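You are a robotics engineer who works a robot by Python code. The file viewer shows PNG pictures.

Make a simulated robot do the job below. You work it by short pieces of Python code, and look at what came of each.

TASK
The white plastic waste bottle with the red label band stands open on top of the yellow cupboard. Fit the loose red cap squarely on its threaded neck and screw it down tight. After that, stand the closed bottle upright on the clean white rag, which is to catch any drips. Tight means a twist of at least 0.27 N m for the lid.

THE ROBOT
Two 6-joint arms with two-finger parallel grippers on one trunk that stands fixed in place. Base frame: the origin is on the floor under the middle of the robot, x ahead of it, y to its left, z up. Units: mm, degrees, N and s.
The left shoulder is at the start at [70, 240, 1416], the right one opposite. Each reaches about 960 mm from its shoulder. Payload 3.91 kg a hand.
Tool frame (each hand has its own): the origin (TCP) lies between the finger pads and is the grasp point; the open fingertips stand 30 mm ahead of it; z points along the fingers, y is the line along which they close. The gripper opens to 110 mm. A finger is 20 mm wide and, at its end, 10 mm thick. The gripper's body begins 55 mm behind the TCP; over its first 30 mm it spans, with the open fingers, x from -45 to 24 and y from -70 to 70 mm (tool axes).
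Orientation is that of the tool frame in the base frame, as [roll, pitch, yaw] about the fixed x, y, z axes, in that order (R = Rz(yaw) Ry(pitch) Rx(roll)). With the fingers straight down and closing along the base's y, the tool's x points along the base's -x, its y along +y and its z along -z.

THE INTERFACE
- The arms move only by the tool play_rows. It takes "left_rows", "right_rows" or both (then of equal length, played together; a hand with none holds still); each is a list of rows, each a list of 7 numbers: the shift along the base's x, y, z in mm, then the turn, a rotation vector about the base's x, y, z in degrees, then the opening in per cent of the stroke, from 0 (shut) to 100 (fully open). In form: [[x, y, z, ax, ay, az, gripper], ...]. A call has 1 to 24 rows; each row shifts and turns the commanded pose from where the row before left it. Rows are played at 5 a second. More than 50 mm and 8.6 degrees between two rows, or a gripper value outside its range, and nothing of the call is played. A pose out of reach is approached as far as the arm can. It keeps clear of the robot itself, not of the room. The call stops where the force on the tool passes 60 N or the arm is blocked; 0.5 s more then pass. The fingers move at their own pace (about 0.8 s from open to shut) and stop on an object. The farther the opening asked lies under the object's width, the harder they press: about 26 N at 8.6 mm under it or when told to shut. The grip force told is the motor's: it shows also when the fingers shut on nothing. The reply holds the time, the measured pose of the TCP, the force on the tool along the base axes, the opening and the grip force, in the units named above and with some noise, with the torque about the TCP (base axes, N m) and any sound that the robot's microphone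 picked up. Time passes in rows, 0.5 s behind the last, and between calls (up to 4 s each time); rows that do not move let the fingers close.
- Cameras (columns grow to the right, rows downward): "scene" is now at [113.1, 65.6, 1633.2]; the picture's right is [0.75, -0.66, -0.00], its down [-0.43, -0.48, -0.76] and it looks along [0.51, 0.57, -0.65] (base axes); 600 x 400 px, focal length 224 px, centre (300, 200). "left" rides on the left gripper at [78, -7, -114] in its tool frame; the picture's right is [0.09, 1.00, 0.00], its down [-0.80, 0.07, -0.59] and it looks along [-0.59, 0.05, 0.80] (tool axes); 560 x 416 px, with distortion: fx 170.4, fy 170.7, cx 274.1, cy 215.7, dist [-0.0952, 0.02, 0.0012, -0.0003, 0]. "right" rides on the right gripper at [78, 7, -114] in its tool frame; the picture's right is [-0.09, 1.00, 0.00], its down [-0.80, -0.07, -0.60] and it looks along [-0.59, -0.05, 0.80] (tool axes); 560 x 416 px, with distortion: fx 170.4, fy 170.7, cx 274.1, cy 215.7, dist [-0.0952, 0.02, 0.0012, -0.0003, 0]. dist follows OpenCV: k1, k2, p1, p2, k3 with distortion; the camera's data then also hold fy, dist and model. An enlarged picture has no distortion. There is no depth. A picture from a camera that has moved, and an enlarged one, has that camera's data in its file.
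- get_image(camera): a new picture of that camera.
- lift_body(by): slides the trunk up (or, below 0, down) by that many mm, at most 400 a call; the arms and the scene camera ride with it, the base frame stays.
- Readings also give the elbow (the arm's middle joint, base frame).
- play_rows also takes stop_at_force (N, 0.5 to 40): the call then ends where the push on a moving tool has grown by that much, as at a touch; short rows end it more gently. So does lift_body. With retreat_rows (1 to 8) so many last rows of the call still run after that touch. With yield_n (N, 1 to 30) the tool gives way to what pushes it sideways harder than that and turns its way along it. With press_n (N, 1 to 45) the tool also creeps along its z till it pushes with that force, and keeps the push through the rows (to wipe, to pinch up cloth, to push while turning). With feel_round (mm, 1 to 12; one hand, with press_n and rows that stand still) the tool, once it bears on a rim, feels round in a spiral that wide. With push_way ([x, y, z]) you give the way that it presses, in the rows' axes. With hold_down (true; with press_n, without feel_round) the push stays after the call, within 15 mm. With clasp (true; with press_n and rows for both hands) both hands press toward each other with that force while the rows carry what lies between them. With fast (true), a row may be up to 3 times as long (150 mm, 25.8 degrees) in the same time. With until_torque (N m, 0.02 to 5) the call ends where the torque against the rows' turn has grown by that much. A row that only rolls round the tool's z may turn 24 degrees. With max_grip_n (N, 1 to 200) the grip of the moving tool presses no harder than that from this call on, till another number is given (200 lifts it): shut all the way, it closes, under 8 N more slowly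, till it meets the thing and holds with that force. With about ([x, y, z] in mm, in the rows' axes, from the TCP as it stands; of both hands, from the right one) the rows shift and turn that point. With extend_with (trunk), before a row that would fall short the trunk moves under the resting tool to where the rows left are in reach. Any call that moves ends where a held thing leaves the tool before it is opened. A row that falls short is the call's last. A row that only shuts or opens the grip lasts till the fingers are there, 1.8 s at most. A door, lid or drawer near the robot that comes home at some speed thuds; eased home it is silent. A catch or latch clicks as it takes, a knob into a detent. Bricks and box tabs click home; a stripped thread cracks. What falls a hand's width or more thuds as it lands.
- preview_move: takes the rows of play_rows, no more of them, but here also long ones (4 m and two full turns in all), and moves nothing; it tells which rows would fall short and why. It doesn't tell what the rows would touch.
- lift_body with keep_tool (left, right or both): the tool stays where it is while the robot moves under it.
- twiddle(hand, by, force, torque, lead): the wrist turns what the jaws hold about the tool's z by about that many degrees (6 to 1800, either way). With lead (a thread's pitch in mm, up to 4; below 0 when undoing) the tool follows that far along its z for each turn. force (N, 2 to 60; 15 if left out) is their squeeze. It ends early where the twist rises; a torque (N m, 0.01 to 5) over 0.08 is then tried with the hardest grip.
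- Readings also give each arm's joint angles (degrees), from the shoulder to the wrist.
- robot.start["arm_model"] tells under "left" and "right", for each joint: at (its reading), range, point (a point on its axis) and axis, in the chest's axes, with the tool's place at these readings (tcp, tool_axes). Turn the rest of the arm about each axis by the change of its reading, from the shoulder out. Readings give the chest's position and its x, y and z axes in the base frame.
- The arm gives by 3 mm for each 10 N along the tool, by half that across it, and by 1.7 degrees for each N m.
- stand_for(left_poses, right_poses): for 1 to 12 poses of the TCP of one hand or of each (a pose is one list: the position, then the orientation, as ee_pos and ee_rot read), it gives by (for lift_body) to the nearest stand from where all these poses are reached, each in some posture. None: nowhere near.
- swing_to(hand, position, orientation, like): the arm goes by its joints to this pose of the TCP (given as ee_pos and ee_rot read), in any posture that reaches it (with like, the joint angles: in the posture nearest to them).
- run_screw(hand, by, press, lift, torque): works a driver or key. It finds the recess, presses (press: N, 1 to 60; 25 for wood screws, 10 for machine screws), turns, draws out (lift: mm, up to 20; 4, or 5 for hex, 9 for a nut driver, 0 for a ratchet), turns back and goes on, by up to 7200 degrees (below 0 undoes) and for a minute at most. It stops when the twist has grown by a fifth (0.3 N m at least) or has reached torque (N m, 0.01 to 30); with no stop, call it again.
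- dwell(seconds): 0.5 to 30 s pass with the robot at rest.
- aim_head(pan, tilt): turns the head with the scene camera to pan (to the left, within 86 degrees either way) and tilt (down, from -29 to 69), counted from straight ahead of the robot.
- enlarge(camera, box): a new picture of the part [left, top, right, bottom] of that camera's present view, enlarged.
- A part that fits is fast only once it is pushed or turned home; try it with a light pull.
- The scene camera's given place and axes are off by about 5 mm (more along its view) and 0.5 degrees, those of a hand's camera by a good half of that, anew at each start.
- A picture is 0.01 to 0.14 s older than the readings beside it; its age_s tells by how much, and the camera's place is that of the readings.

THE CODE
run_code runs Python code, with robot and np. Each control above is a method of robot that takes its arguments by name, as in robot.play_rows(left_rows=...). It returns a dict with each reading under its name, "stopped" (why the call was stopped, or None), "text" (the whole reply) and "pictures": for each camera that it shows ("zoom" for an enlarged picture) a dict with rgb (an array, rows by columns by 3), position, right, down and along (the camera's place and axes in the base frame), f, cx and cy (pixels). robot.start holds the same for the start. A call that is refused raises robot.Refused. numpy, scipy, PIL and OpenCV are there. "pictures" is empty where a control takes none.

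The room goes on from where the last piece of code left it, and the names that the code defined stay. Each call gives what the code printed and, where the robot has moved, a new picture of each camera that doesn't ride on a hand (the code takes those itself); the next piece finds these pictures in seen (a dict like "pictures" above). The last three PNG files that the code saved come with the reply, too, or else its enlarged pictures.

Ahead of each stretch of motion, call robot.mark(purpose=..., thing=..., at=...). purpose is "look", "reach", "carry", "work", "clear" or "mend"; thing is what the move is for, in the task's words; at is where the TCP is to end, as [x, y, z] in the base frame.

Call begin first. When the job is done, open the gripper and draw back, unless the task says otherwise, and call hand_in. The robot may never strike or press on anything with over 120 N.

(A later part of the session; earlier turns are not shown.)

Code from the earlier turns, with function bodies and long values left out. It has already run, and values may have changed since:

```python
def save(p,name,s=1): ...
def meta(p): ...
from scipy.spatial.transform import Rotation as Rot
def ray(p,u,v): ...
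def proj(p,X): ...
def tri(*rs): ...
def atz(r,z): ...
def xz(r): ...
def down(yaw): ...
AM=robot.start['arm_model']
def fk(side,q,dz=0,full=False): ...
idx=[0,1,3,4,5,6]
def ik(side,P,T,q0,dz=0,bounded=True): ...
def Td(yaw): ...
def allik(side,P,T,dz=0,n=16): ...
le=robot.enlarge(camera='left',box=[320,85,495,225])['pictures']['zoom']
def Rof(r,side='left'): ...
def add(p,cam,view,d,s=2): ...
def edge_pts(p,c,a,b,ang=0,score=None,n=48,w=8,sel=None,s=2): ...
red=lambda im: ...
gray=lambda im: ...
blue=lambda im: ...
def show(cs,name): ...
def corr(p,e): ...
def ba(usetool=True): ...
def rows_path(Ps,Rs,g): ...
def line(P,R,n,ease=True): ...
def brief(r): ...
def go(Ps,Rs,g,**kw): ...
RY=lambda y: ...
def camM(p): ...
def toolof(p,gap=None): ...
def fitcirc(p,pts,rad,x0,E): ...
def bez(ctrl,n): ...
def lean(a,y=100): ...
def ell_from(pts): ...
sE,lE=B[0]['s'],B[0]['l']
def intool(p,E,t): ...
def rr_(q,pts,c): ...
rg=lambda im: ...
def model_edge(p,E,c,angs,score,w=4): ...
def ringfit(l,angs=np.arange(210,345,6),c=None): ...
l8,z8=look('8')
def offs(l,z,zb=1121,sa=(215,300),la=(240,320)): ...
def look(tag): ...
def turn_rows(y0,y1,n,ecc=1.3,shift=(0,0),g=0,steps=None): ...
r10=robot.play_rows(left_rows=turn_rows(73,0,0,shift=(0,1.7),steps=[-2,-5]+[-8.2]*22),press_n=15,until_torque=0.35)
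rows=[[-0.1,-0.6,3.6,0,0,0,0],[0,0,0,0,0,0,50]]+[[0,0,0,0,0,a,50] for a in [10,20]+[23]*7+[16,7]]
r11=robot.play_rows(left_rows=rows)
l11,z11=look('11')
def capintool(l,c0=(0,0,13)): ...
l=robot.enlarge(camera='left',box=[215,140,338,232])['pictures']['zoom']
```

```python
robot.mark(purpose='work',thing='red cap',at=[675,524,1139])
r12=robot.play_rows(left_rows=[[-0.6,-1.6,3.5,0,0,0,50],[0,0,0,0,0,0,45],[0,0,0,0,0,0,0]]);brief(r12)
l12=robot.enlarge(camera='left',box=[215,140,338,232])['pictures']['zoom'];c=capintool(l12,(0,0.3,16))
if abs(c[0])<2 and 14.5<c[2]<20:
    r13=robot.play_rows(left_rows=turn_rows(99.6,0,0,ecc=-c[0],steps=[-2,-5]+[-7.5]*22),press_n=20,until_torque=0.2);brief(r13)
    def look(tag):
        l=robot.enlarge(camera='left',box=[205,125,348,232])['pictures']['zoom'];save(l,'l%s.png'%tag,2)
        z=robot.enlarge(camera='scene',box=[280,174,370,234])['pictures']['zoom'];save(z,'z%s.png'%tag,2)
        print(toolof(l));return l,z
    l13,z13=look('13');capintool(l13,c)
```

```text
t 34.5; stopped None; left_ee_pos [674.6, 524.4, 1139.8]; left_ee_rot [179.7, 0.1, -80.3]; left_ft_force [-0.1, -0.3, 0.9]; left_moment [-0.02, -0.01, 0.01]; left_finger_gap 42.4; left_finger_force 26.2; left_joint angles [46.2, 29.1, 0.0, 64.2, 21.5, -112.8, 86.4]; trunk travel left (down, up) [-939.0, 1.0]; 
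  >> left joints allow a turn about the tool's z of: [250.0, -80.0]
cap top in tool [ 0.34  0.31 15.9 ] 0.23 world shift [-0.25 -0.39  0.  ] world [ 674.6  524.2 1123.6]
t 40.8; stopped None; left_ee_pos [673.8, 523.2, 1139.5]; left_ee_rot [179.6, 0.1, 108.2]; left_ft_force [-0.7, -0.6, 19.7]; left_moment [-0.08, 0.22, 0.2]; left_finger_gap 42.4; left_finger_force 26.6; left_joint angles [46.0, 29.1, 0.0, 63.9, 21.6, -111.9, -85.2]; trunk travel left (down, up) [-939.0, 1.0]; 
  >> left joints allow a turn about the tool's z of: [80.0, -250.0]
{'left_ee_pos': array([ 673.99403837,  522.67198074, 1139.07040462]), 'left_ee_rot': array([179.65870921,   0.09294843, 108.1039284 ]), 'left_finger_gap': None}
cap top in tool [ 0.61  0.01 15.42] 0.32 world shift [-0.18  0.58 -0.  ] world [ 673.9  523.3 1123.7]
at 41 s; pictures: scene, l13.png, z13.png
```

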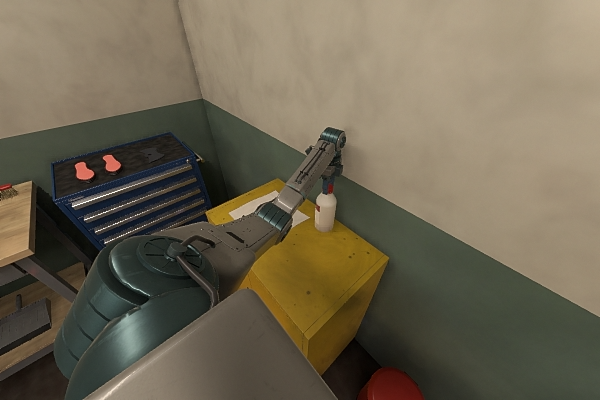

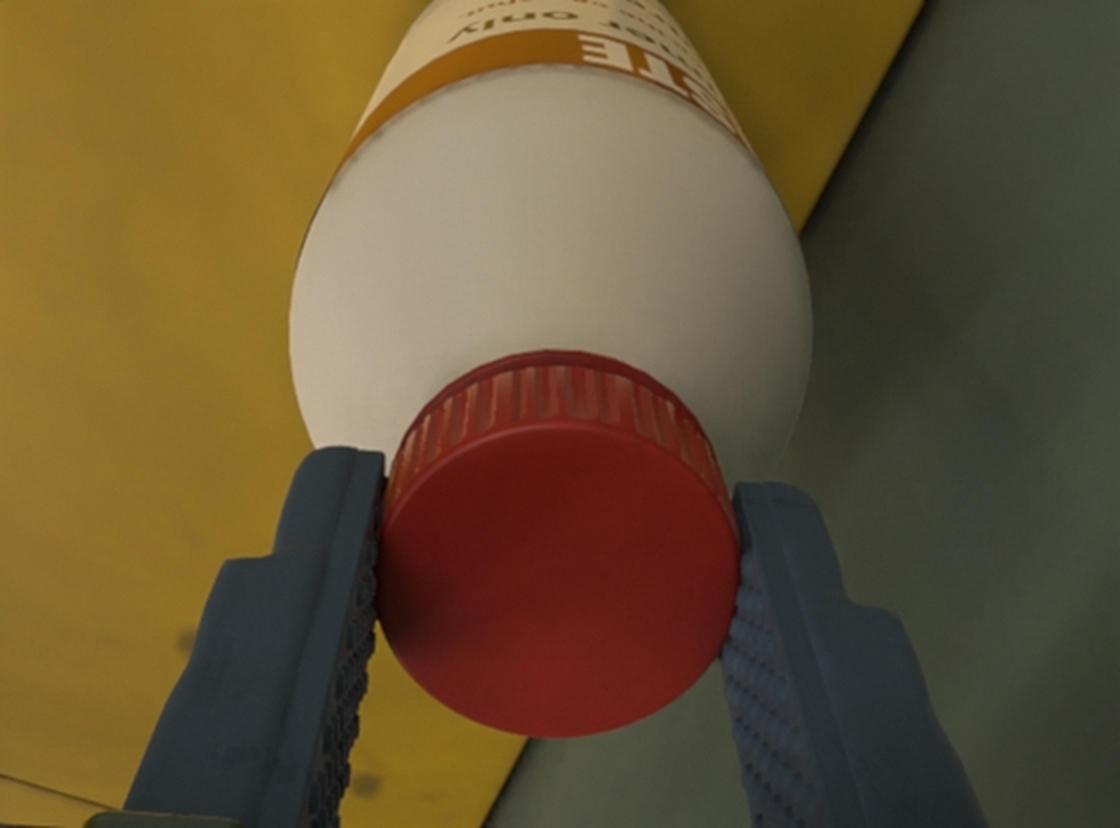

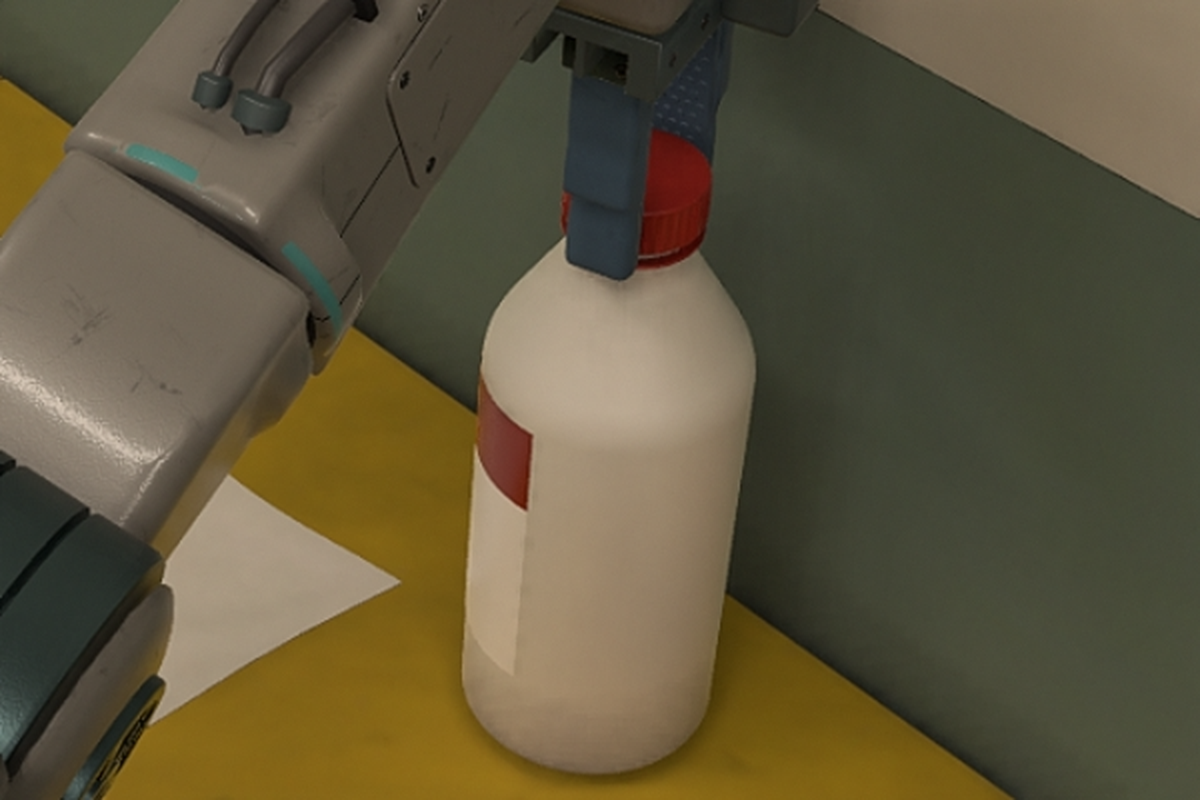

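```python
def RR(a,up=1):
    z=np.array([np.cos(np.radians(a)),np.sin(np.radians(a)),0]);x=np.array([0,0,up]);return Rot.from_matrix(np.array([x,np.cross(z,x),z]).T)
qL=np.array(r13['left_joint angles']);qR=np.array(r13['right_joint angles']);print(r13['right_ee_pos'],r13['right_ee_rot'],qR)
def marg(side,q):
    rg_=np.array(AM[side]['range']);return np.min(np.minimum(q-rg_[:,0],rg_[:,1]-q)[idx])
for x in (540,600,650):
  for y in (60,100,140):
    for zl in (1080,1120,1150):
      a,e=ik('left',np.array([x,y,zl]),Td(-72),qL,28,False)
      o=[]
      for ang in (70,85):
        b,e2=ik('right',np.array([x,y,zl-150]),RR(ang,-1).as_matrix(),[20,-15,0,70,-80,-70,10],28,False);o.append((b.round(0).tolist(),round(marg('right',b)),round(e2)))
      print(x,y,zl,a.round(0).tolist(),round(marg('left',a),1),o)
```

```text
[683.1, -467.2, 1131.7] [179.9, 0.0, -179.9] [  45.2   23.4    0.    67.7   17.8 -114.2   -9.5]
540 60 1080 [21.0, -29.0, 0.0, 99.0, -31.0, -118.0, -77.0] -5.9 [([7.0, -12.0, 0.0, 67.0, -95.0, 66.0, 72.0], 11, 0), ([14.0, -10.0, 0.0, 58.0, -97.0, 80.0, 72.0], 13, 0)]
540 60 1120 [24.0, -30.0, 0.0, 101.0, -33.0, -123.0, -79.0] -8.3 [([5.0, -13.0, 0.0, 75.0, -100.0, 67.0, 80.0], 10, 0), ([12.0, -11.0, 0.0, 67.0, 81.0, -81.0, -101.0], 12, 0)]
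540 60 1150 [26.0, -31.0, 0.0, 103.0, -35.0, -127.0, -80.0] -11.9 [([4.0, -14.0, 0.0, 81.0, -103.0, 68.0, 85.0], 9, 0), ([11.0, -12.0, 0.0, 73.0, 79.0, -82.0, -96.0], 11, 0)]
540 100 1080 [21.0, -23.0, 0.0, 102.0, -25.0, -121.0, -77.0] -6.4 [([7.0, -16.0, 0.0, 64.0, -98.0, 64.0, 71.0], 7, 0), ([15.0, -14.0, 0.0, 55.0, -100.0, 77.0, 71.0], 9, 0)]
540 100 1120 [24.0, -24.0, 0.0, 104.0, -28.0, -127.0, -79.0] -11.5 [([5.0, -18.0, 0.0, 73.0, -103.0, 65.0, 78.0], 5, 0), ([13.0, -15.0, 0.0, 65.0, -103.0, 79.0, 78.0], 8, 0)]
540 100 1150 [27.0, -25.0, 0.0, 105.0, -29.0, -130.0, -80.0] -15.4 [([4.0, -19.0, 0.0, 79.0, -106.0, 67.0, 83.0], 4, 0), ([12.0, -16.0, 0.0, 71.0, 75.0, -80.0, -97.0], 7, 0)]
540 140 1080 [21.0, -17.0, 0.0, 103.0, -19.0, -124.0, -77.0] -8.9 [([8.0, -20.0, 0.0, 61.0, -100.0, 62.0, 68.0], 3, 0), ([16.0, -17.0, 0.0, 52.0, -102.0, 75.0, 69.0], 6, 0)]
540 140 1120 [24.0, -18.0, 0.0, 106.0, -21.0, -129.0, -78.0] -14.4 [([6.0, -21.0, 0.0, 70.0, -105.0, 63.0, 76.0], 2, 0), ([14.0, -19.0, 0.0, 62.0, -105.0, 76.0, 76.0], 4, 0)]
540 140 1150 [27.0, -18.0, 0.0, 107.0, -22.0, -133.0, -79.0] -18.4 [([5.0, -23.0, 0.0, 76.0, -109.0, 65.0, 81.0], 0, 0), ([13.0, -20.0, 0.0, 68.0, 72.0, -78.0, -99.0], 3, 0)]
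600 60 1080 [29.0, -24.0, 0.0, 87.0, -23.0, -117.0, -71.0] -1.6 [([16.0, -11.0, 0.0, 55.0, -92.0, 65.0, 69.0], 12, 0), ([25.0, -9.0, 0.0, 42.0, -94.0, 79.0, 67.0], 14, 0)]
600 60 1120 [32.0, -25.0, 0.0, 90.0, -25.0, -122.0, -72.0] -6.5 [([14.0, -12.0, 0.0, 64.0, -97.0, 65.0, 78.0], 11, 0), ([22.0, -10.0, 0.0, 53.0, 83.0, -79.0, -104.0], 13, 0)]
600 60 1150 [34.0, -25.0, 0.0, 91.0, -26.0, -125.0, -73.0] -10.1 [([13.0, -13.0, 0.0, 70.0, 80.0, -66.0, -97.0], 10, 0), ([21.0, -10.0, 0.0, 60.0, 82.0, -80.0, -99.0], 13, 0)]
600 100 1080 [29.0, -19.0, 0.0, 90.0, -19.0, -119.0, -72.0] -3.7 [([17.0, -14.0, 0.0, 52.0, -94.0, 62.0, 67.0], 9, 0), ([27.0, -12.0, 0.0, 38.0, -96.0, 76.0, 65.0], 11, 0)]
600 100 1120 [32.0, -20.0, 0.0, 92.0, -20.0, -124.0, -73.0] -8.8 [([15.0, -16.0, 0.0, 62.0, -99.0, 63.0, 76.0], 7, 0), ([23.0, -13.0, 0.0, 50.0, 81.0, -77.0, -106.0], 10, 0)]
600 100 1150 [34.0, -20.0, 0.0, 94.0, -21.0, -127.0, -74.0] -12.5 [([14.0, -17.0, 0.0, 68.0, 77.0, -64.0, -98.0], 6, 0), ([22.0, -14.0, 0.0, 58.0, 79.0, -78.0, -100.0], 9, 0)]
600 140 1080 [29.0, -14.0, 0.0, 92.0, -14.0, -120.0, -72.0] -5.5 [([19.0, -18.0, 0.0, 48.0, -95.0, 60.0, 65.0], 5, 0), ([55.0, -15.0, 0.0, -21.0, -80.0, 73.0, 32.0], -23, 0)]
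600 140 1120 [32.0, -14.0, 0.0, 94.0, -15.0, -126.0, -73.0] -10.7 [([16.0, -19.0, 0.0, 58.0, -101.0, 61.0, 74.0], 4, 0), ([25.0, -16.0, 0.0, 47.0, 79.0, -74.0, -108.0], 7, 0)]
600 140 1150 [34.0, -15.0, 0.0, 96.0, -16.0, -129.0, -74.0] -14.4 [([15.0, -20.0, 0.0, 65.0, 75.0, -62.0, -101.0], 3, 0), ([23.0, -17.0, 0.0, 54.0, 77.0, -75.0, -102.0], 6, 0)]
650 60 1080 [36.0, -21.0, 0.0, 76.0, -18.0, -113.0, -67.0] 1.7 [([26.0, -10.0, 0.0, 40.0, -88.0, 64.0, 64.0], 13, 0), ([48.0, -8.0, 0.0, -0.0, -86.0, 78.0, 47.0], -2, 0)]
650 60 1120 [39.0, -21.0, 0.0, 79.0, -19.0, -118.0, -67.0] -3.1 [([23.0, -11.0, 0.0, 52.0, -93.0, 64.0, 74.0], 12, 0), ([33.0, -9.0, 0.0, 37.0, 86.0, -78.0, -111.0], 14, 0)]
650 60 1150 [41.0, -22.0, 0.0, 80.0, -19.0, -122.0, -68.0] -6.6 [([21.0, -11.0, 0.0, 59.0, 84.0, -64.0, -100.0], 12, 0), ([30.0, -9.0, 0.0, 46.0, 84.0, -79.0, -104.0], 14, 0)]
650 100 1080 [36.0, -16.0, 0.0, 79.0, -15.0, -115.0, -69.0] 0.0 [([28.0, -13.0, 0.0, 36.0, -88.0, 62.0, 61.0], 10, 0), ([45.0, -11.0, 0.0, 6.0, -88.0, 75.0, 50.0], 4, 5)]
650 100 1120 [38.0, -17.0, 0.0, 81.0, -15.0, -120.0, -69.0] -4.9 [([24.0, -14.0, 0.0, 49.0, -95.0, 62.0, 72.0], 9, 0), ([34.0, -12.0, 0.0, 32.0, 85.0, -75.0, -113.0], 11, 0)]
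650 100 1150 [40.0, -17.0, 0.0, 83.0, -16.0, -123.0, -69.0] -8.4 [([22.0, -15.0, 0.0, 56.0, 82.0, -62.0, -102.0], 8, 0), ([31.0, -13.0, 0.0, 43.0, 83.0, -76.0, -106.0], 10, 0)]
650 140 1080 [35.0, -12.0, 0.0, 81.0, -11.0, -116.0, -70.0] -1.4 [([30.0, -16.0, 0.0, 30.0, -87.0, 59.0, 57.0], 7, 0), ([45.0, -14.0, 0.0, 6.0, -88.0, 71.0, 50.0], 4, 12)]
650 140 1120 [38.0, -12.0, 0.0, 83.0, -11.0, -121.0, -70.0] -6.3 [([26.0, -17.0, 0.0, 45.0, -95.0, 59.0, 69.0], 6, 0), ([38.0, -15.0, 0.0, 26.0, 86.0, -72.0, -117.0], 8, 0)]
650 140 1150 [40.0, -13.0, 0.0, 85.0, -12.0, -125.0, -71.0] -9.9 [([24.0, -18.0, 0.0, 53.0, 80.0, -60.0, -104.0], 5, 0), ([33.0, -16.0, 0.0, 38.0, 82.0, -73.0, -108.0], 7, 0)]
at 41 s; pictures: none, as the robot has not moved
```

```python
def LR(th,yaw): return Rot.from_rotvec([0,-np.radians(th),0])*RY(yaw)
BL=1139.3-897.5;BR=43
def clear(P,R):
    a=np.radians(np.arange(0,360,10));pts=np.vstack([P+R.apply(np.c_[BR*np.cos(a),BR*np.sin(a),np.full(36,z)]) for z in (BL,BL-50,BL-100,BL-150)])
    d=np.c_[np.maximum(298-pts[:,0],0),np.maximum(227-pts[:,1],0),np.maximum(pts[:,2]-897.5,0)]
    return round(746-pts[:,0].max()),round(np.linalg.norm(d,axis=1).min())
for y in (760,700,640,580,523,480,420,360,300,240,180):
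    o=[]
    for x in (520,560,590,620,650,675):
        for th in range(0,40,1):
            P=np.array([x,y,897.5+14+BL*np.cos(np.radians(th))+BR*np.sin(np.radians(th))])
            q,e=ik('left',P,LR(th,-90).as_matrix(),qL,28,False)
            if q[5]>-113: break
        o.append((x,th,clear(P,LR(th,-90))[0]))
    print(y,o)
print([atz(ray(corr(le,lE),u/2,v/2),899) for u,v in ((245,178),(747,240),(455,690),(77,656))])
```

```text
760 [(520, 0, 183), (560, 0, 143), (590, 0, 113), (620, 0, 83), (650, 0, 53), (675, 0, 28)]
700 [(520, 0, 183), (560, 0, 143), (590, 0, 113), (620, 0, 83), (650, 0, 53), (675, 0, 28)]
640 [(520, 0, 183), (560, 0, 143), (590, 0, 113), (620, 0, 83), (650, 0, 53), (675, 0, 28)]
580 [(520, 0, 183), (560, 2, 135), (590, 3, 100), (620, 2, 75), (650, 0, 53), (675, 0, 28)]
523 [(520, 3, 170), (560, 6, 118), (590, 7, 84), (620, 7, 54), (650, 5, 32), (675, 2, 20)]
480 [(520, 7, 154), (560, 9, 106), (590, 10, 72), (620, 10, 42), (650, 8, 20), (675, 6, 3)]
420 [(520, 13, 130), (560, 14, 86), (590, 15, 52), (620, 14, 26), (650, 12, 4), (675, 10, -13)]
360 [(520, 20, 103), (560, 20, 63), (590, 19, 37), (620, 18, 10), (650, 16, -12), (675, 14, -29)]
300 [(520, 26, 81), (560, 24, 48), (590, 23, 22), (620, 21, -1), (650, 19, -23), (675, 16, -37)]
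240 [(520, 28, 75), (560, 26, 41), (590, 24, 18), (620, 22, -4), (650, 19, -23), (675, 17, -41)]
180 [(520, 26, 81), (560, 24, 48), (590, 23, 22), (620, 21, -1), (650, 19, -23), (675, 16, -37)]
[array([378.5, 612.4, 899. ]), array([380.7, 893.4, 899. ]), array([664.9, 887.5, 899. ]), array([662.9, 605.8, 899. ])]
at 41 s; pictures: none, as the robot has not moved
```

```python
robot.mark(purpose='carry',thing='waste bottle',at=[605,90,1050])
r14=robot.play_rows(left_rows=[[0,0,5,0,0,0,0],[0,0,7,0,0,0,0],[0,0,6,0,0,0,0],[-2,0,4,0,0,0,0],[-2,0,2,0,0,0,0],[0,0,0,0,0,0,0],[0,0,0,0,0,0,0]]);brief(r14)
l14,z14=look('14');capintool(l14,c)
```

```text
t 42.4; stopped None; left_ee_pos [671.1, 524.6, 1151.3]; left_ee_rot [179.8, 0.1, 107.7]; left_ft_force [0.3, 0.1, -0.5]; left_moment [-0.02, 0.02, 0.01]; left_finger_gap 42.4; left_finger_force 25.6; left_joint angles [45.8, 29.8, 0.0, 66.6, 22.6, -114.3, -84.8]; trunk travel left (down, up) [-939.0, 1.0]; 
  >> left joints allow a turn about the tool's z of: [80.0, -250.0]
{'left_ee_pos': array([ 671.26988769,  525.11527012, 1149.93416642]), 'left_ee_rot': array([179.77518565,   0.15089919, 107.59660059]), 'left_finger_gap': None}
cap top in tool [ 0.62  0.01 15.4 ] 0.35 world shift [-0.18  0.6  -0.  ] world [ 671.2  525.7 1134.5]
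at 42 s; pictures: scene, l14.png, z14.png
```

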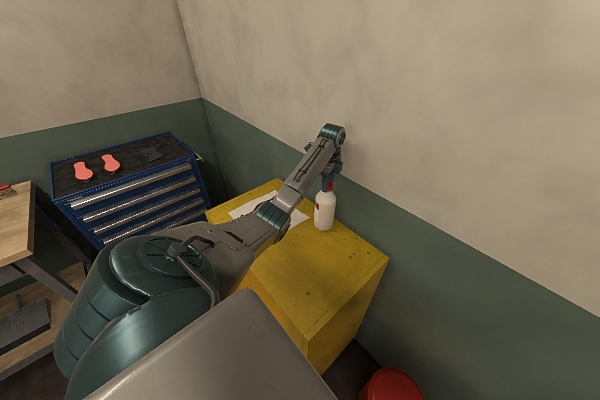

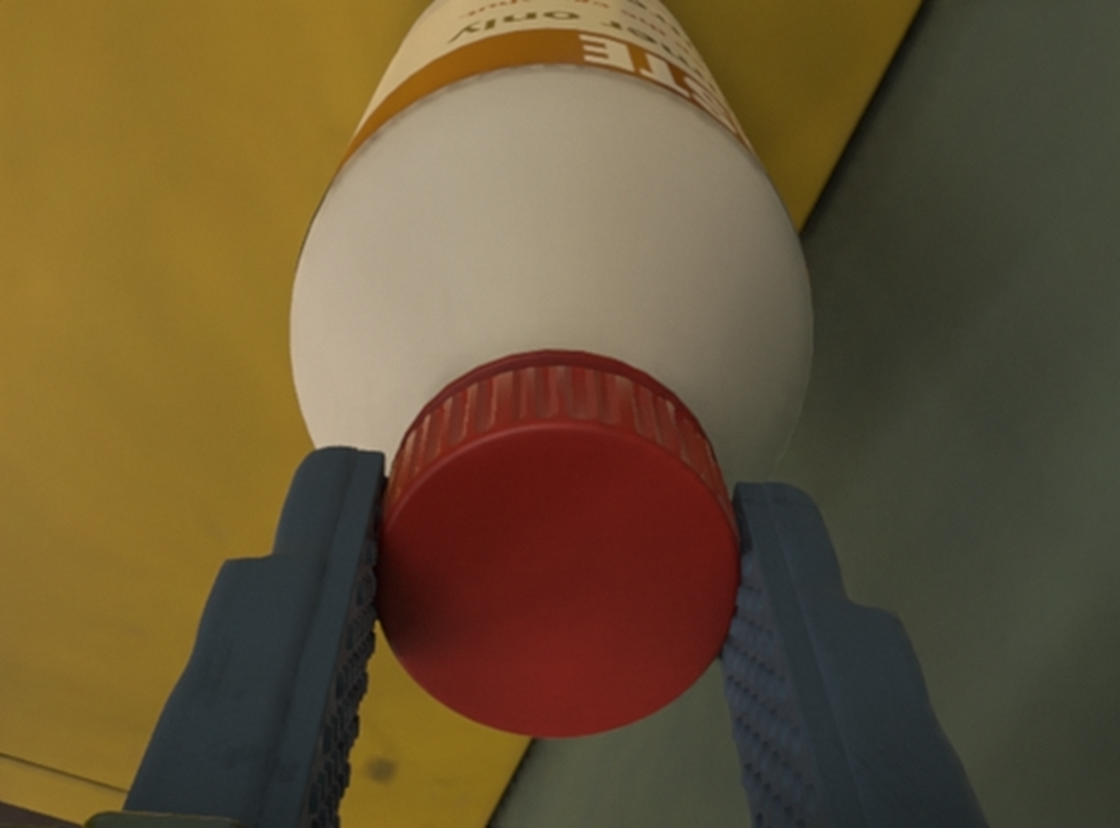

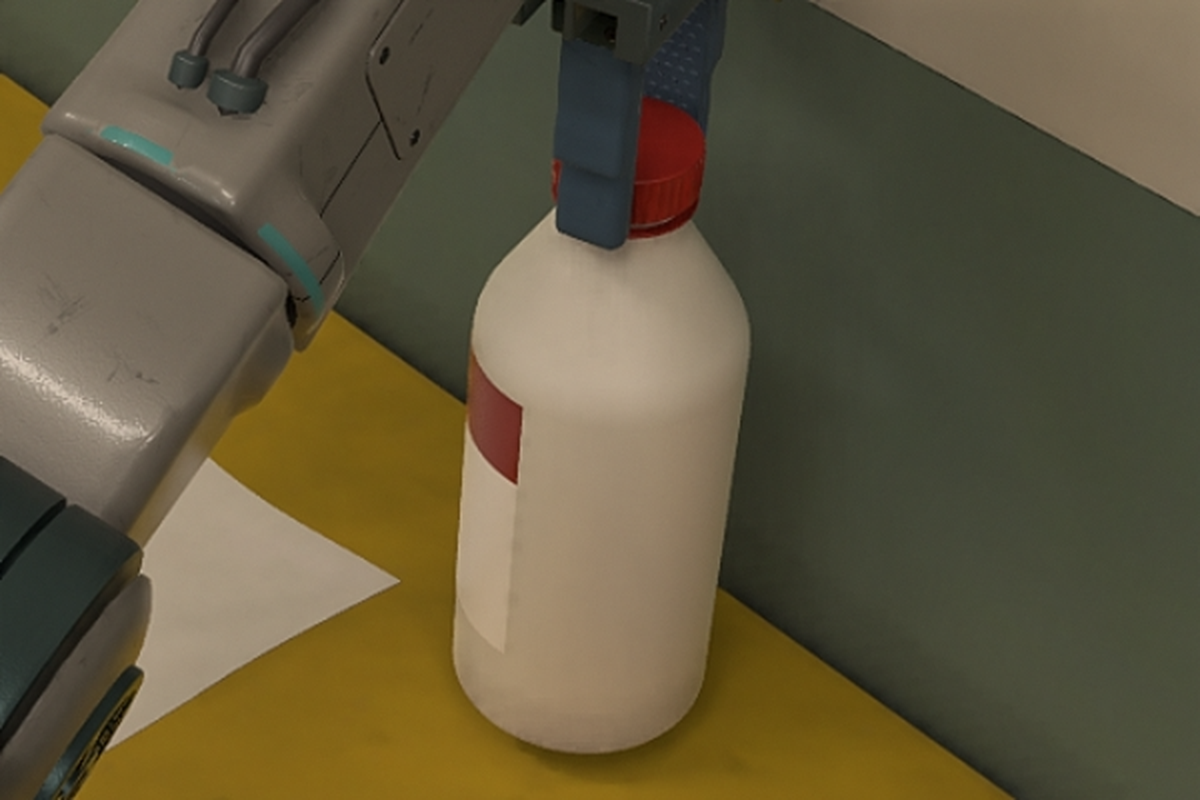

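```python
CMD={'P':np.array([671.2,524.6,1150.5]),'R':RY(-72.4)}
N=22
PL=np.array([572,130,1148.]);thF=23
Ps=bez([CMD['P'],[585,520,1153],[535,350,1157],PL],N)
ths=np.interp([-p[1] for p in Ps],[-525,-520,-505,-480,-420,-360,-300,-240,-180,-130],[0,3,8,12,16.5,21,25,26.5,25.5,thF])
s=np.arange(1,N+1)/N;yw=-72.4-17.6*np.clip(s*1.6,0,1)**2*(3-2*np.clip(s*1.6,0,1))
Rs=[LR(t,y) for t,y in zip(ths,yw)]
ax=Rs[-1].apply([0,0,1]);G=PL+ax*160
zr=np.array([np.cos(np.radians(78)),np.sin(np.radians(78)),0]);zr-=ax*(zr@ax);zr/=np.linalg.norm(zr)
RG=Rot.from_matrix(np.array([-ax,np.cross(zr,-ax),zr]).T);PRE=G-zr*110
qpre,e=ik('right',PRE,RG.as_matrix(),[22,-5,0,55,85,-75,67],28);qg,e2=ik('right',G,RG.as_matrix(),qpre,28);print(G,PRE,qpre.round(),e,qg.round(),e2)
qR=np.array(r14['right_joint angles']);print(r14['right_ee_pos'],fk('right',qR,28)[0])
RP0=np.array([684.5,-463.6,1129.5]);RR0=RY(0)
RPs=[];RRs=[];off=RP0-fk('right',qR,28)[0]
for k in s:
    u=k*k*(3-2*k);u=.65*u+.35*k
    P,T=fk('right',qR+(qpre-qR)*u,28);RPs.append(P+off*(1-u)+np.array([-45,0,0])*np.sin(np.pi*u));RRs.append(Rot.from_matrix(T))
def rrows(P0,R0,Ps,Rs,g):
    out=[]
    for p,r_,gg in zip(Ps,Rs,np.broadcast_to(g,(len(Ps),))):
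        out.append([float(x) for x in np.r_[p-P0,(r_*R0.inv()).as_rotvec(degrees=True),gg]]);P0,R0=p,r_
    return out
hand=np.array([[x,y,z] for x in(-24,24) for y in(-72,72) for z in(-85,-45)]+[[x,y,30] for x in(-10,10) for y in(-66,66)]+[[-45,y,z] for y in(-30,30) for z in(-55,-110)]+[[102,y,z] for y in(-10,25) for z in(-110,-145)]+[[x,y,-190] for x in(-45,45) for y in(-45,45)])
q=np.array(r14['left_joint angles']);q2=qR
for p,r_,P2,R2 in zip(Ps,Rs,RPs,RRs):
    q,e=ik('left',p,r_.as_matrix(),q,28,False);q2,e=ik('right',P2,R2.as_matrix(),q2,28,False);H=P2+R2.apply(hand)
    print(p.round(),q[5].round(1),clear(p,r_),'|',P2.round(),q2.round(),H[:,0].max().round(),H[:,1].min().round())
LRows=rows_path(Ps,Rs,0);RRows=rrows(RP0,RR0,RPs,RRs,100)
for W in (LRows,RRows): W=np.array(W);print(np.linalg.norm(W[:,:3],axis=1).max(),np.linalg.norm(W[:,3:6],axis=1).max())
print(robot.preview_move(left_rows=LRows,right_rows=RRows)['text'])
```

```text
[ 634.51698056  130.         1000.71922345] [615.07405636  22.04695388 992.46619177] [ 21.  -7.   0.  57.  91. -77.  54.] 4.353984191141523e-13 [ 27. -16.   0.  46.  86. -71.  49.] 2.1208429400992583e-13
[684.7, -464.0, 1130.7] [ 681.32621447 -464.28088574 1134.07482846]
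[ 669.  524. 1151.] -113.8 (33, 11) | [ 683. -453. 1122.] [  44.   23.    0.   68.   19. -113.   -8.] 728.0 -528.0
[ 661.  523. 1151.] -114.1 (38, 11) | [ 682. -438. 1111.] [  43.   22.    0.   68.   22. -113.   -6.] 727.0 -517.0
[ 649.  520. 1151.] -113.8 (41, 10) | [ 679. -420. 1099.] [  42.   21.    0.   69.   25. -112.   -4.] 724.0 -502.0
[ 635.  512. 1152.] -113.0 (44, 9) | [ 675. -398. 1085.] [  40.   21.    0.   70.   28. -111.   -1.] 720.0 -485.0
[ 621.  499. 1152.] -111.3 (45, 9) | [ 670. -373. 1070.] [  38.   19.    0.   71.   32. -109.    3.] 716.0 -467.0
[ 607.  482. 1153.] -109.9 (48, 10) | [ 664. -345. 1056.] [  36.   18.    0.   72.   36. -108.    6.] 710.0 -454.0
[ 594.  460. 1153.] -109.8 (54, 10) | [ 657. -315. 1041.] [  34.   17.    0.   73.   40. -106.   10.] 704.0 -439.0
[ 584.  435. 1153.] -109.9 (57, 11) | [ 650. -283. 1028.] [  31.   15.    0.   74.   44. -104.   14.] 698.0 -423.0
[ 575.  408. 1154.] -110.2 (57, 13) | [ 642. -251. 1017.] [  29.   13.    0.   74.   48. -102.   18.] 692.0 -405.0
[ 569.  379. 1154.] -110.8 (56, 14) | [ 634. -218. 1007.] [  28.   11.    0.   74.   52. -100.   22.] 687.0 -385.0
[ 564.  350. 1153.] -111.6 (52, 15) | [ 627. -186.  999.] [ 26.   9.   0.  73.  56. -97.  26.] 682.0 -364.0
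[ 561.  320. 1153.] -112.2 (48, 17) | [ 621. -154.  993.] [ 25.   7.   0.  73.  60. -95.  30.] 677.0 -343.0
[ 560.  290. 1153.] -112.6 (44, 18) | [ 616. -125.  990.] [ 23.   5.   0.  71.  64. -93.  33.] 673.0 -320.0
[ 560.  262. 1152.] -113.0 (42, 18) | [613. -98. 987.] [ 23.   3.   0.  70.  67. -90.  37.] 672.0 -297.0
[ 561.  235. 1151.] -112.6 (39, 18) | [611. -73. 987.] [ 22.   1.   0.  68.  71. -88.  40.] 674.0 -274.0
[ 562.  210. 1151.] -112.3 (39, 18) | [610. -52. 987.] [ 21.  -0.   0.  66.  75. -86.  43.] 675.0 -251.0
[ 564.  187. 1150.] -111.4 (39, 24) | [610. -33. 988.] [ 21.  -2.   0.  64.  78. -84.  46.] 677.0 -230.0
[ 566.  168. 1149.] -110.7 (39, 32) | [611. -16. 989.] [ 21.  -3.   0.  63.  81. -82.  48.] 678.0 -212.0
[ 569.  152. 1149.] -110.1 (39, 42) | [612.  -3. 990.] [ 21.  -5.   0.  61.  84. -80.  50.] 680.0 -200.0
[ 570.  140. 1148.] -109.6 (40, 52) | [613.   8. 991.] [ 21.  -6.   0.  59.  87. -79.  52.] 681.0 -189.0
[ 572.  133. 1148.] -109.2 (40, 58) | [614.  16. 992.] [ 21.  -6.   0.  58.  89. -78.  53.] 682.0 -180.0
[ 572.  130. 1148.] -109.1 (40, 60) | [615.  22. 992.] [ 21.  -7.   0.  57.  91. -77.  54.] 684.0 -173.0
29.98120841137247 3.6632615322808286
35.48380095563542 7.6716075974115405
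left hand would fall short: row 18, 19, 20, 21 (row 18: the arm would meet the robot's body; short by 19.0 mm and 1.0 degrees; no clear posture reaches the last pose from here; it does with the tool turned by [-20.0, -21.0, -8.0] degrees about the base axes; with extend_with the robot looks for a place from which the rows are in reach)
at 42 s; pictures: scene
```

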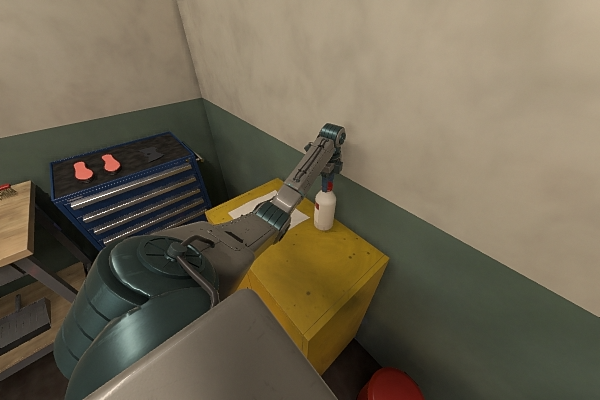

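```python
def eul(R): return [float(x) for x in R.as_euler('xyz',degrees=True)]
import warnings;warnings.simplefilter('ignore')
def okq(side,qt):
    qs=np.array(r14[side+'_joint angles']);P0,T0=fk(side,qs,28);PP=[];RR_=[]
    for k in np.linspace(0,1,7)[1:]:
        P,T=fk(side,qs+(np.array(qt)-qs)*k,28);PP.append(P);RR_.append(Rot.from_matrix(T))
    t=robot.preview_move(**{side+'_rows':rrows(P0,Rot.from_matrix(T0),PP,RR_,0 if side=='left' else 100)})['text'];return 'every row' in t
for side,rest in (('right',[0,50,86,-71,50]),('left',[0,90,-10,-105,-85])):
  for a in (10,20,30,40,50,65):
    last=None
    for b in range(-2,-23,-2):
        if okq(side,[a,b]+rest): last=b
        else: break
    print(side,a,last)
```

```text
right 10 -12
right 20 -12
right 30 -14
right 40 -18
right 50 -22
right 65 -22
left 10 -12
left 20 -12
left 30 -14
left 40 -18
left 50 -22
left 65 -22
at 42 s; pictures: scene
```

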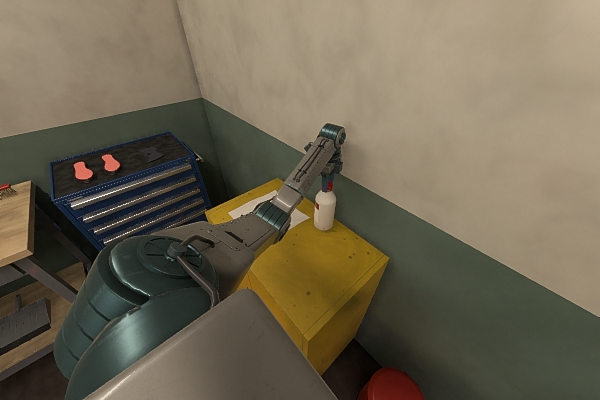

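```python
def LR2(th,ph,yaw): return Rot.from_rotvec([-np.radians(ph),-np.radians(th),0])*RY(yaw)
PL=np.array([575,137,1148.]);thF=21;phF=20
Ps=bez([CMD['P'],[585,520,1153],[535,350,1157],PL],N)
ny=[-p[1] for p in Ps]
ths=np.interp(ny,[-525,-520,-505,-480,-420,-360,-300,-240,-180,-137],[0,3,7,11,16,21,24.5,25.5,24,thF])
phs=np.interp(ny,[-400,-330,-240,-137],[0,2.5,9.5,phF])
yw=-72.4-17.6*np.clip(s*1.3,0,1)**2*(3-2*np.clip(s*1.3,0,1))
Rs=[LR2(t,f,y) for t,f,y in zip(ths,phs,yw)]
ax=Rs[-1].apply([0,0,1]);G=PL+ax*165
zr=np.array([np.cos(np.radians(88)),np.sin(np.radians(88)),0]);zr-=ax*(zr@ax);zr/=np.linalg.norm(zr)
RG=Rot.from_matrix(np.array([-ax,np.cross(zr,-ax),zr]).T);PRE=G-zr*105
qpre,e=ik('right',PRE,RG.as_matrix(),[22,-5,0,55,85,-75,67],28);qg,e2=ik('right',G,RG.as_matrix(),qpre,28);print(G,PRE,qpre.round(),e,qg.round(1),e2)
RPs=[];RRs=[]
for k in s:
    u=k*k*(3-2*k);u=.8*u+.2*k
    P,T=fk('right',qR+(qpre-qR)*u,28);RPs.append(P+off*(1-u)+np.array([-35,0,0])*np.sin(np.pi*u));RRs.append(Rot.from_matrix(T))
q=np.array(r14['left_joint angles']);q2=qR
for p,r_,P2,R2 in zip(Ps,Rs,RPs,RRs):
    q,e=ik('left',p,r_.as_matrix(),q,28,False);q2,e=ik('right',P2,R2.as_matrix(),q2,28,False);H=P2+R2.apply(hand)
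    print(p.round(),q[[0,1,5,6]].round(1),clear(p,r_),'|',P2.round(),q2.round(),H[:,0].max().round(),H[:,1].min().round())
LRows=rows_path(Ps,Rs,0);RRows=rrows(RP0,RR0,RPs,RRs,100)
for W in (LRows,RRows): W=np.array(W);print(np.linalg.norm(W[:,:3],axis=1).max(),np.linalg.norm(W[:,3:6],axis=1).max())
print(robot.preview_move(left_rows=LRows+[[0]*7,[0,0,0]+[float(x) for x in ax*45]+[0]],right_rows=RRows+[[float(x) for x in zr*105]+[0,0,0,100],[0]*6+[100]])['text'])
```

```text
[ 632.92639083   81.83200873 1003.68774832] [ 616.52308252  -17.06716178 1034.91090557] [ 20.  -5.   0.  78.  67. -82.  76.] 8.192419240292955e-14 [ 23.3 -14.2   0.   65.   59.3 -75.   70. ] 3.3807393235874705e-13
[ 669.  524. 1151.] [  46.    29.6 -113.8  -85.3] (33, 11) | [ 684. -457. 1125.] [  45.   23.    0.   68.   18. -113.   -8.] 729.0 -531.0
[ 661.  523. 1151.] [  44.4   30.3 -114.1  -84.8] (38, 11) | [ 683. -446. 1119.] [  44.   22.    0.   68.   20. -113.   -6.] 728.0 -522.0
[ 650.  520. 1151.] [  41.4   31.7 -113.8  -83.3] (40, 10) | [ 682. -432. 1110.] [  42.   22.    0.   70.   22. -112.   -3.] 727.0 -511.0
[ 636.  512. 1152.] [  37.9   33.1 -113.5  -81.4] (46, 10) | [ 679. -413. 1100.] [  41.   21.    0.   71.   24. -111.    0.] 724.0 -496.0
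[ 621.  500. 1152.] [  34.    34.4 -112.3  -79. ] (49, 9) | [ 676. -392. 1089.] [  39.   20.    0.   73.   27. -110.    5.] 721.0 -479.0
[ 607.  483. 1153.] [  30.4   35.2 -111.1  -76.5] (52, 10) | [ 672. -367. 1077.] [  37.   19.    0.   74.   29. -109.    9.] 718.0 -459.0
[ 595.  462. 1153.] [  27.5   35.  -110.7  -74.6] (57, 10) | [ 667. -341. 1066.] [  35.   17.    0.   76.   32. -108.   14.] 713.0 -445.0
[ 585.  437. 1153.] [  25.2   33.7 -110.6  -73.3] (59, 11) | [ 661. -312. 1055.] [  33.   16.    0.   77.   35. -106.   20.] 708.0 -430.0
[ 576.  410. 1154.] [  23.4   31.5 -110.7  -72.8] (59, 12) | [ 655. -282. 1045.] [  31.   14.    0.   79.   38. -104.   25.] 702.0 -413.0
[ 570.  382. 1154.] [  21.9   28.5 -110.6  -72.9] (56, 14) | [ 649. -251. 1036.] [  29.   12.    0.   80.   41. -102.   30.] 696.0 -396.0
[ 565.  353. 1153.] [  20.8   24.7 -110.6  -73.7] (53, 15) | [ 643. -221. 1029.] [  27.   10.    0.   80.   44. -100.   36.] 692.0 -377.0
[ 562.  324. 1153.] [  20.1   20.2 -111.   -75.2] (49, 17) | [ 637. -191. 1024.] [ 26.   8.   0.  81.  46. -98.  41.] 690.0 -358.0
[ 561.  295. 1153.] [  19.6   15.9 -110.8  -76.6] (45, 18) | [ 632. -162. 1021.] [ 25.   6.   0.  81.  49. -96.  46.] 689.0 -338.0
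[ 561.  266. 1152.] [  19.6   11.3 -111.4  -78.3] (44, 19) | [ 628. -135. 1020.] [ 24.   4.   0.  81.  52. -93.  51.] 688.0 -319.0
[ 562.  240. 1151.] [  19.5    6.8 -111.4  -80.1] (41, 20) | [ 625. -111. 1020.] [ 23.   2.   0.  80.  54. -91.  56.] 688.0 -299.0
[ 564.  215. 1151.] [  19.9    3.  -111.9  -80.9] (42, 33) | [ 622.  -89. 1021.] [ 22.   1.   0.  80.  57. -89.  60.] 687.0 -280.0
[ 566.  193. 1150.] [  20.2   -0.3 -112.   -81.4] (42, 57) | [ 620.  -69. 1023.] [ 21.  -1.   0.  79.  59. -88.  64.] 687.0 -263.0
[ 569.  174. 1149.] [  20.6   -3.1 -112.2  -81.6] (42, 82) | [ 619.  -53. 1026.] [ 21.  -2.   0.  79.  61. -86.  68.] 686.0 -247.0
[ 571.  159. 1149.] [  21.1   -5.2 -112.6  -81.5] (44, 103) | [ 618.  -39. 1029.] [ 20.  -3.   0.  78.  63. -85.  71.] 686.0 -234.0
[ 573.  147. 1148.] [  21.5   -6.8 -112.8  -81.4] (45, 119) | [ 617.  -29. 1031.] [ 20.  -4.   0.  78.  65. -84.  74.] 685.0 -223.0
[ 575.  140. 1148.] [  21.7   -7.7 -112.8  -81.3] (46, 129) | [ 617.  -21. 1034.] [ 20.  -5.   0.  78.  66. -83.  75.] 686.0 -216.0
[ 575.  137. 1148.] [  21.8   -8.  -112.8  -81.3] (46, 132) | [ 617.  -17. 1035.] [ 20.  -5.   0.  78.  67. -82.  76.] 686.0 -213.0
29.508062311306173 3.0724068639494417
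32.35967552918769 7.076689661504096
right hand would fall short: row 23, 24 (row 23: the arm would meet the robot's body; short by 25.0 mm and 0.0 degrees; the last pose is in reach with the trunk moved by -450.0 mm; with extend_with the robot looks for a place from which the rows are in reach)
at 42 s; pictures: scene
```

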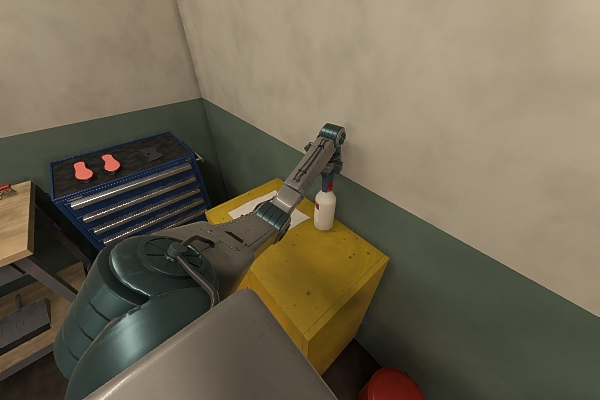

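```python
PL=np.array([582,103,1115.]);thF=18;phF=22
Ps=bez([CMD['P'],[585,520,1153],[530,330,1170],PL],N)
ny=[-p[1] for p in Ps]
ths=np.interp(ny,[-525,-520,-505,-480,-420,-360,-300,-240,-170,-103],[0,3.3,7,11,16,21,24,25,22.5,thF])
phs=np.interp(ny,[-400,-330,-240,-103],[0,2,8,phF])
Rs=[LR2(t,f,y) for t,f,y in zip(ths,phs,yw)]
ax=Rs[-1].apply([0,0,1]);G=PL+ax*165
zr=np.array([np.cos(np.radians(88)),np.sin(np.radians(88)),0]);zr-=ax*(zr@ax);zr/=np.linalg.norm(zr)
RG=Rot.from_matrix(np.array([-ax,np.cross(zr,-ax),zr]).T);PRE=G-zr*105
qpre,e=ik('right',PRE,RG.as_matrix(),[22,-5,0,55,85,-75,67],28);qg,e2=ik('right',G,RG.as_matrix(),qpre,28);print(G,PRE,qpre.round(),e,qg.round(1),e2)
RPs=[];RRs=[]
for k in s:
    u=k*k*(3-2*k);u=.8*u+.2*k
    P,T=fk('right',qR+(qpre-qR)*u,28);RPs.append(P+off*(1-u)+np.array([-35,0,0])*np.sin(np.pi*u));RRs.append(Rot.from_matrix(T))
q=np.array(r14['left_joint angles']);cl=[]
for p,r_ in zip(Ps,Rs):
    q,e=ik('left',p,r_.as_matrix(),q,28,False);cl.append(list(clear(p,r_))+[q[1],q[5]])
cl=np.array(cl);print(cl.min(0))
LRows=rows_path(Ps,Rs,0);RRows=rrows(RP0,RR0,RPs,RRs,100);PsOut,RsOut=Ps,Rs
pv=robot.preview_move(left_rows=LRows+[[0]*7,[0,0,0]+[float(x) for x in ax*45]+[0]],right_rows=RRows+[[float(x) for x in zr*107]+[0,0,0,100],[0]*6+[100]])['text'];print(pv)
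if 'every row' in pv and cl[:,0].min()>25 and cl[:,1].min()>=8:
    robot.mark(purpose='carry',thing='waste bottle',at=[float(x) for x in PL])
    r15=robot.play_rows(left_rows=LRows,right_rows=RRows);print(r15['text'])
    CMD={'P':PL.copy(),'R':Rs[-1]}
    R15=robot.get_image(camera='right')['pictures']['right'];save(R15,'R15.png',2)
    l15=robot.enlarge(camera='left',box=[185,95,368,232])['pictures']['zoom'];save(l15,'l15.png',2);capintool(l15,c)
```

```text
[631.7358767   42.21170626 969.89270896] [ 615.68965843  -55.34177117 1005.25989603] [ 19.  -1.   0.  75.  69. -82.  76.] 7.284144474224675e-12 [ 23.  -10.2   0.   62.5  61.3 -75.4  69.8] 9.462114958487956e-13
[  33.            8.          -12.22469235 -114.02180199]
left hand would fall short: row 24 (row 24: the arm would meet the robot's body; short by 2.0 mm and 44.0 degrees; no clear posture reaches the last pose from here; it does with the tool turned by [-11.0, -10.0, 1.0] degrees about the base axes; with extend_with the robot looks for a place from which the rows are in reach)
at 42 s; pictures: scene
```

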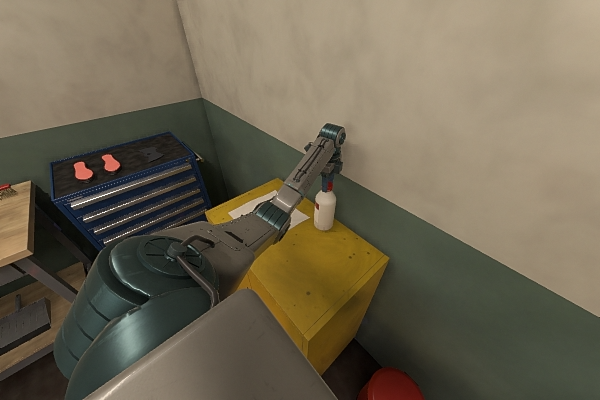

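```python
PL=np.array([582,111,1112.]);thF=18;phF=25.5
Ps=bez([CMD['P'],[585,520,1155],[530,330,1171],PL],N)
ny=[-p[1] for p in Ps]
ths=np.interp(ny,[-525,-520,-505,-480,-420,-360,-300,-240,-170,-111],[0,3.5,7,11,16,21,24,25,22.5,thF])
phs=np.interp(ny,[-400,-330,-240,-111],[0,2,9,phF])
Rs=[LR2(t,f,y) for t,f,y in zip(ths,phs,yw)]
ax=Rs[-1].apply([0,0,1]);G=PL+ax*165
zr=np.array([np.cos(np.radians(88)),np.sin(np.radians(88)),0]);zr-=ax*(zr@ax);zr/=np.linalg.norm(zr)
RG=Rot.from_matrix(np.array([-ax,np.cross(zr,-ax),zr]).T);PRE=G-zr*105
qpre,e=ik('right',PRE,RG.as_matrix(),[22,-5,0,55,85,-75,67],28);qg,e2=ik('right',G,RG.as_matrix(),qpre,28);print(G,PRE,qpre.round(),e,qg.round(1),e2)
RPs=[];RRs=[]
for k in s:
    u=k*k*(3-2*k);u=.8*u+.2*k
    P,T=fk('right',qR+(qpre-qR)*u,28);RPs.append(P+off*(1-u)+np.array([-35,0,0])*np.sin(np.pi*u));RRs.append(Rot.from_matrix(T))
q=np.array(r14['left_joint angles']);cl=[]
for p,r_ in zip(Ps,Rs):
    q,e=ik('left',p,r_.as_matrix(),q,28,False);cl.append(list(clear(p,r_))+[q[1],q[5]])
cl=np.array(cl);print(cl.min(0))
LRows=rows_path(Ps,Rs,0);RRows=rrows(RP0,RR0,RPs,RRs,100);PsOut,RsOut=Ps,Rs
pv=robot.preview_move(left_rows=LRows+[[0]*7,[0,0,0]+[float(x) for x in ax*45]+[0]],right_rows=RRows+[[float(x) for x in zr*107]+[0,0,0,100],[0]*6+[100]])['text'];print(pv)
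if 'every row' in pv and cl[:,0].min()>25 and cl[:,1].min()>=8:
    robot.mark(purpose='carry',thing='waste bottle',at=[float(x) for x in PL])
    r15=robot.play_rows(left_rows=LRows,right_rows=RRows);print(r15['text'])
    CMD={'P':PL.copy(),'R':Rs[-1]}
    R15=robot.get_image(camera='right')['pictures']['right'];save(R15,'R15.png',2)
    l15=robot.enlarge(camera='left',box=[185,95,368,232])['pictures']['zoom'];save(l15,'l15.png',2);capintool(l15,c)
```

```text
[631.31011736  41.14400041 970.88426152] [ 613.0704412   -53.91924151 1011.56956904] [ 19.  -2.   0.  78.  64. -83.  79.] 3.1573665326207344e-13 [ 22.1 -10.8   0.   65.3  56.9 -75.   72.1] 1.6718415067109172e-12
[  33.            7.           -8.81275916 -113.99416035]
every row is in reach
at 42 s; pictures: scene
```

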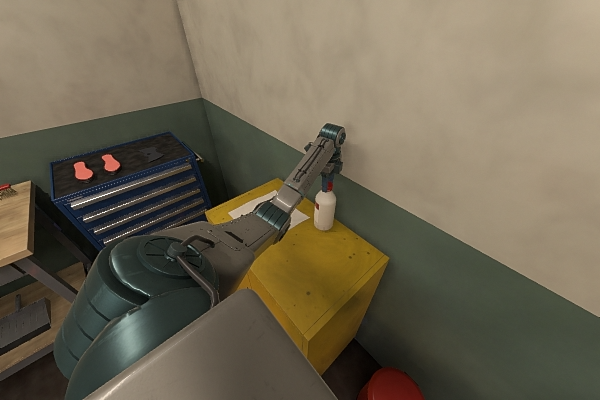

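```python
Ps=[p+[0,0,np.interp(-p[1],[-510,-450,-280,-200,-130],[0,4,8,6,0])] for p in Ps]
q=np.array(r14['left_joint angles']);cl=[]
for p,r_ in zip(Ps,Rs):
    q,e=ik('left',p,r_.as_matrix(),q,28,False);cl.append(list(clear(p,r_))+[q[1],q[5]])
cl=np.array(cl);print(cl.min(0),cl[:,1])
LRows=rows_path(Ps,Rs,0);PsOut,RsOut=Ps,Rs
pv=robot.preview_move(left_rows=LRows+[[0]*7,[0,0,0]+[float(x) for x in ax*45]+[0]],right_rows=RRows+[[float(x) for x in zr*107]+[0,0,0,100],[0]*6+[100]])['text'];print(pv)
if 'every row' in pv and cl[:,0].min()>25 and cl[:,1].min()>=8:
    robot.mark(purpose='carry',thing='waste bottle',at=[float(x) for x in PL])
    r15=robot.play_rows(left_rows=LRows,right_rows=RRows);print(r15['text'])
    CMD={'P':PL.copy(),'R':Rs[-1]}
    R15=robot.get_image(camera='right')['pictures']['right'];save(R15,'R15.png',2)
    l15=robot.enlarge(camera='left',box=[185,95,368,232])['pictures']['zoom'];save(l15,'l15.png',2);capintool(l15,c)
```

```text
[  33.           10.           -8.81275916 -113.99416035] [ 11.  11.  10.  11.  12.  14.  17.  18.  19.  20.  20.  20.  18.  14.  24.  57.  90. 112. 132. 146. 154. 156.]
every row is in reach
t: 48.0
left_ee_pos: [581.4, 110.7, 1111.5]
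left_ee_rot: [160.5, 25.0, 85.4]
left_ft_force: [-0.1, 1.0, -1.5]
left_moment: [0.01, 0.02, 0.01]
left_finger_gap: 42.4
left_finger_force: 26.6
left_joint angles: [19.8, -9.0, 0.0, 108.7, 17.0, -108.2, -80.5]
left_elbow: [224.0, 177.2, 1069.3]
right_ee_pos: [611.2, -55.4, 1014.1]
right_ee_rot: [138.1, -58.8, 125.6]
right_ft_force: [0.0, -0.8, -0.7]
right_moment: [-0.02, 0.05, 0.0]
right_finger_gap: 109.7
right_finger_force: 0.1
right_joint angles: [18.2, -1.5, 0.0, 79.7, 64.4, -82.9, 79.4]
right_elbow: [217.4, -229.3, 1059.1]
left joints allow a turn about the tool's z of: [90.0, -250.0]
right joints allow a turn about the tool's z of: [90.0, -250.0]
trunk travel left (down, up): [-939.0, 1.0]
chest position: [4.8, 0.1, 1443.2]
chest axes: [[1.0, 0.0, -0.0029], [0.0, 1.0, 0.0001], [0.0029, -0.0001, 1.0]]
head pan, tilt: [48.4, 40.2]
cap top in tool [ 0.64 -0.04 15.04] 0.39 world shift [ 0.01  0.58 -0.28] world [ 586.4  104.9 1100.8]
at 48 s; pictures: scene, R15.png, l15.png
```

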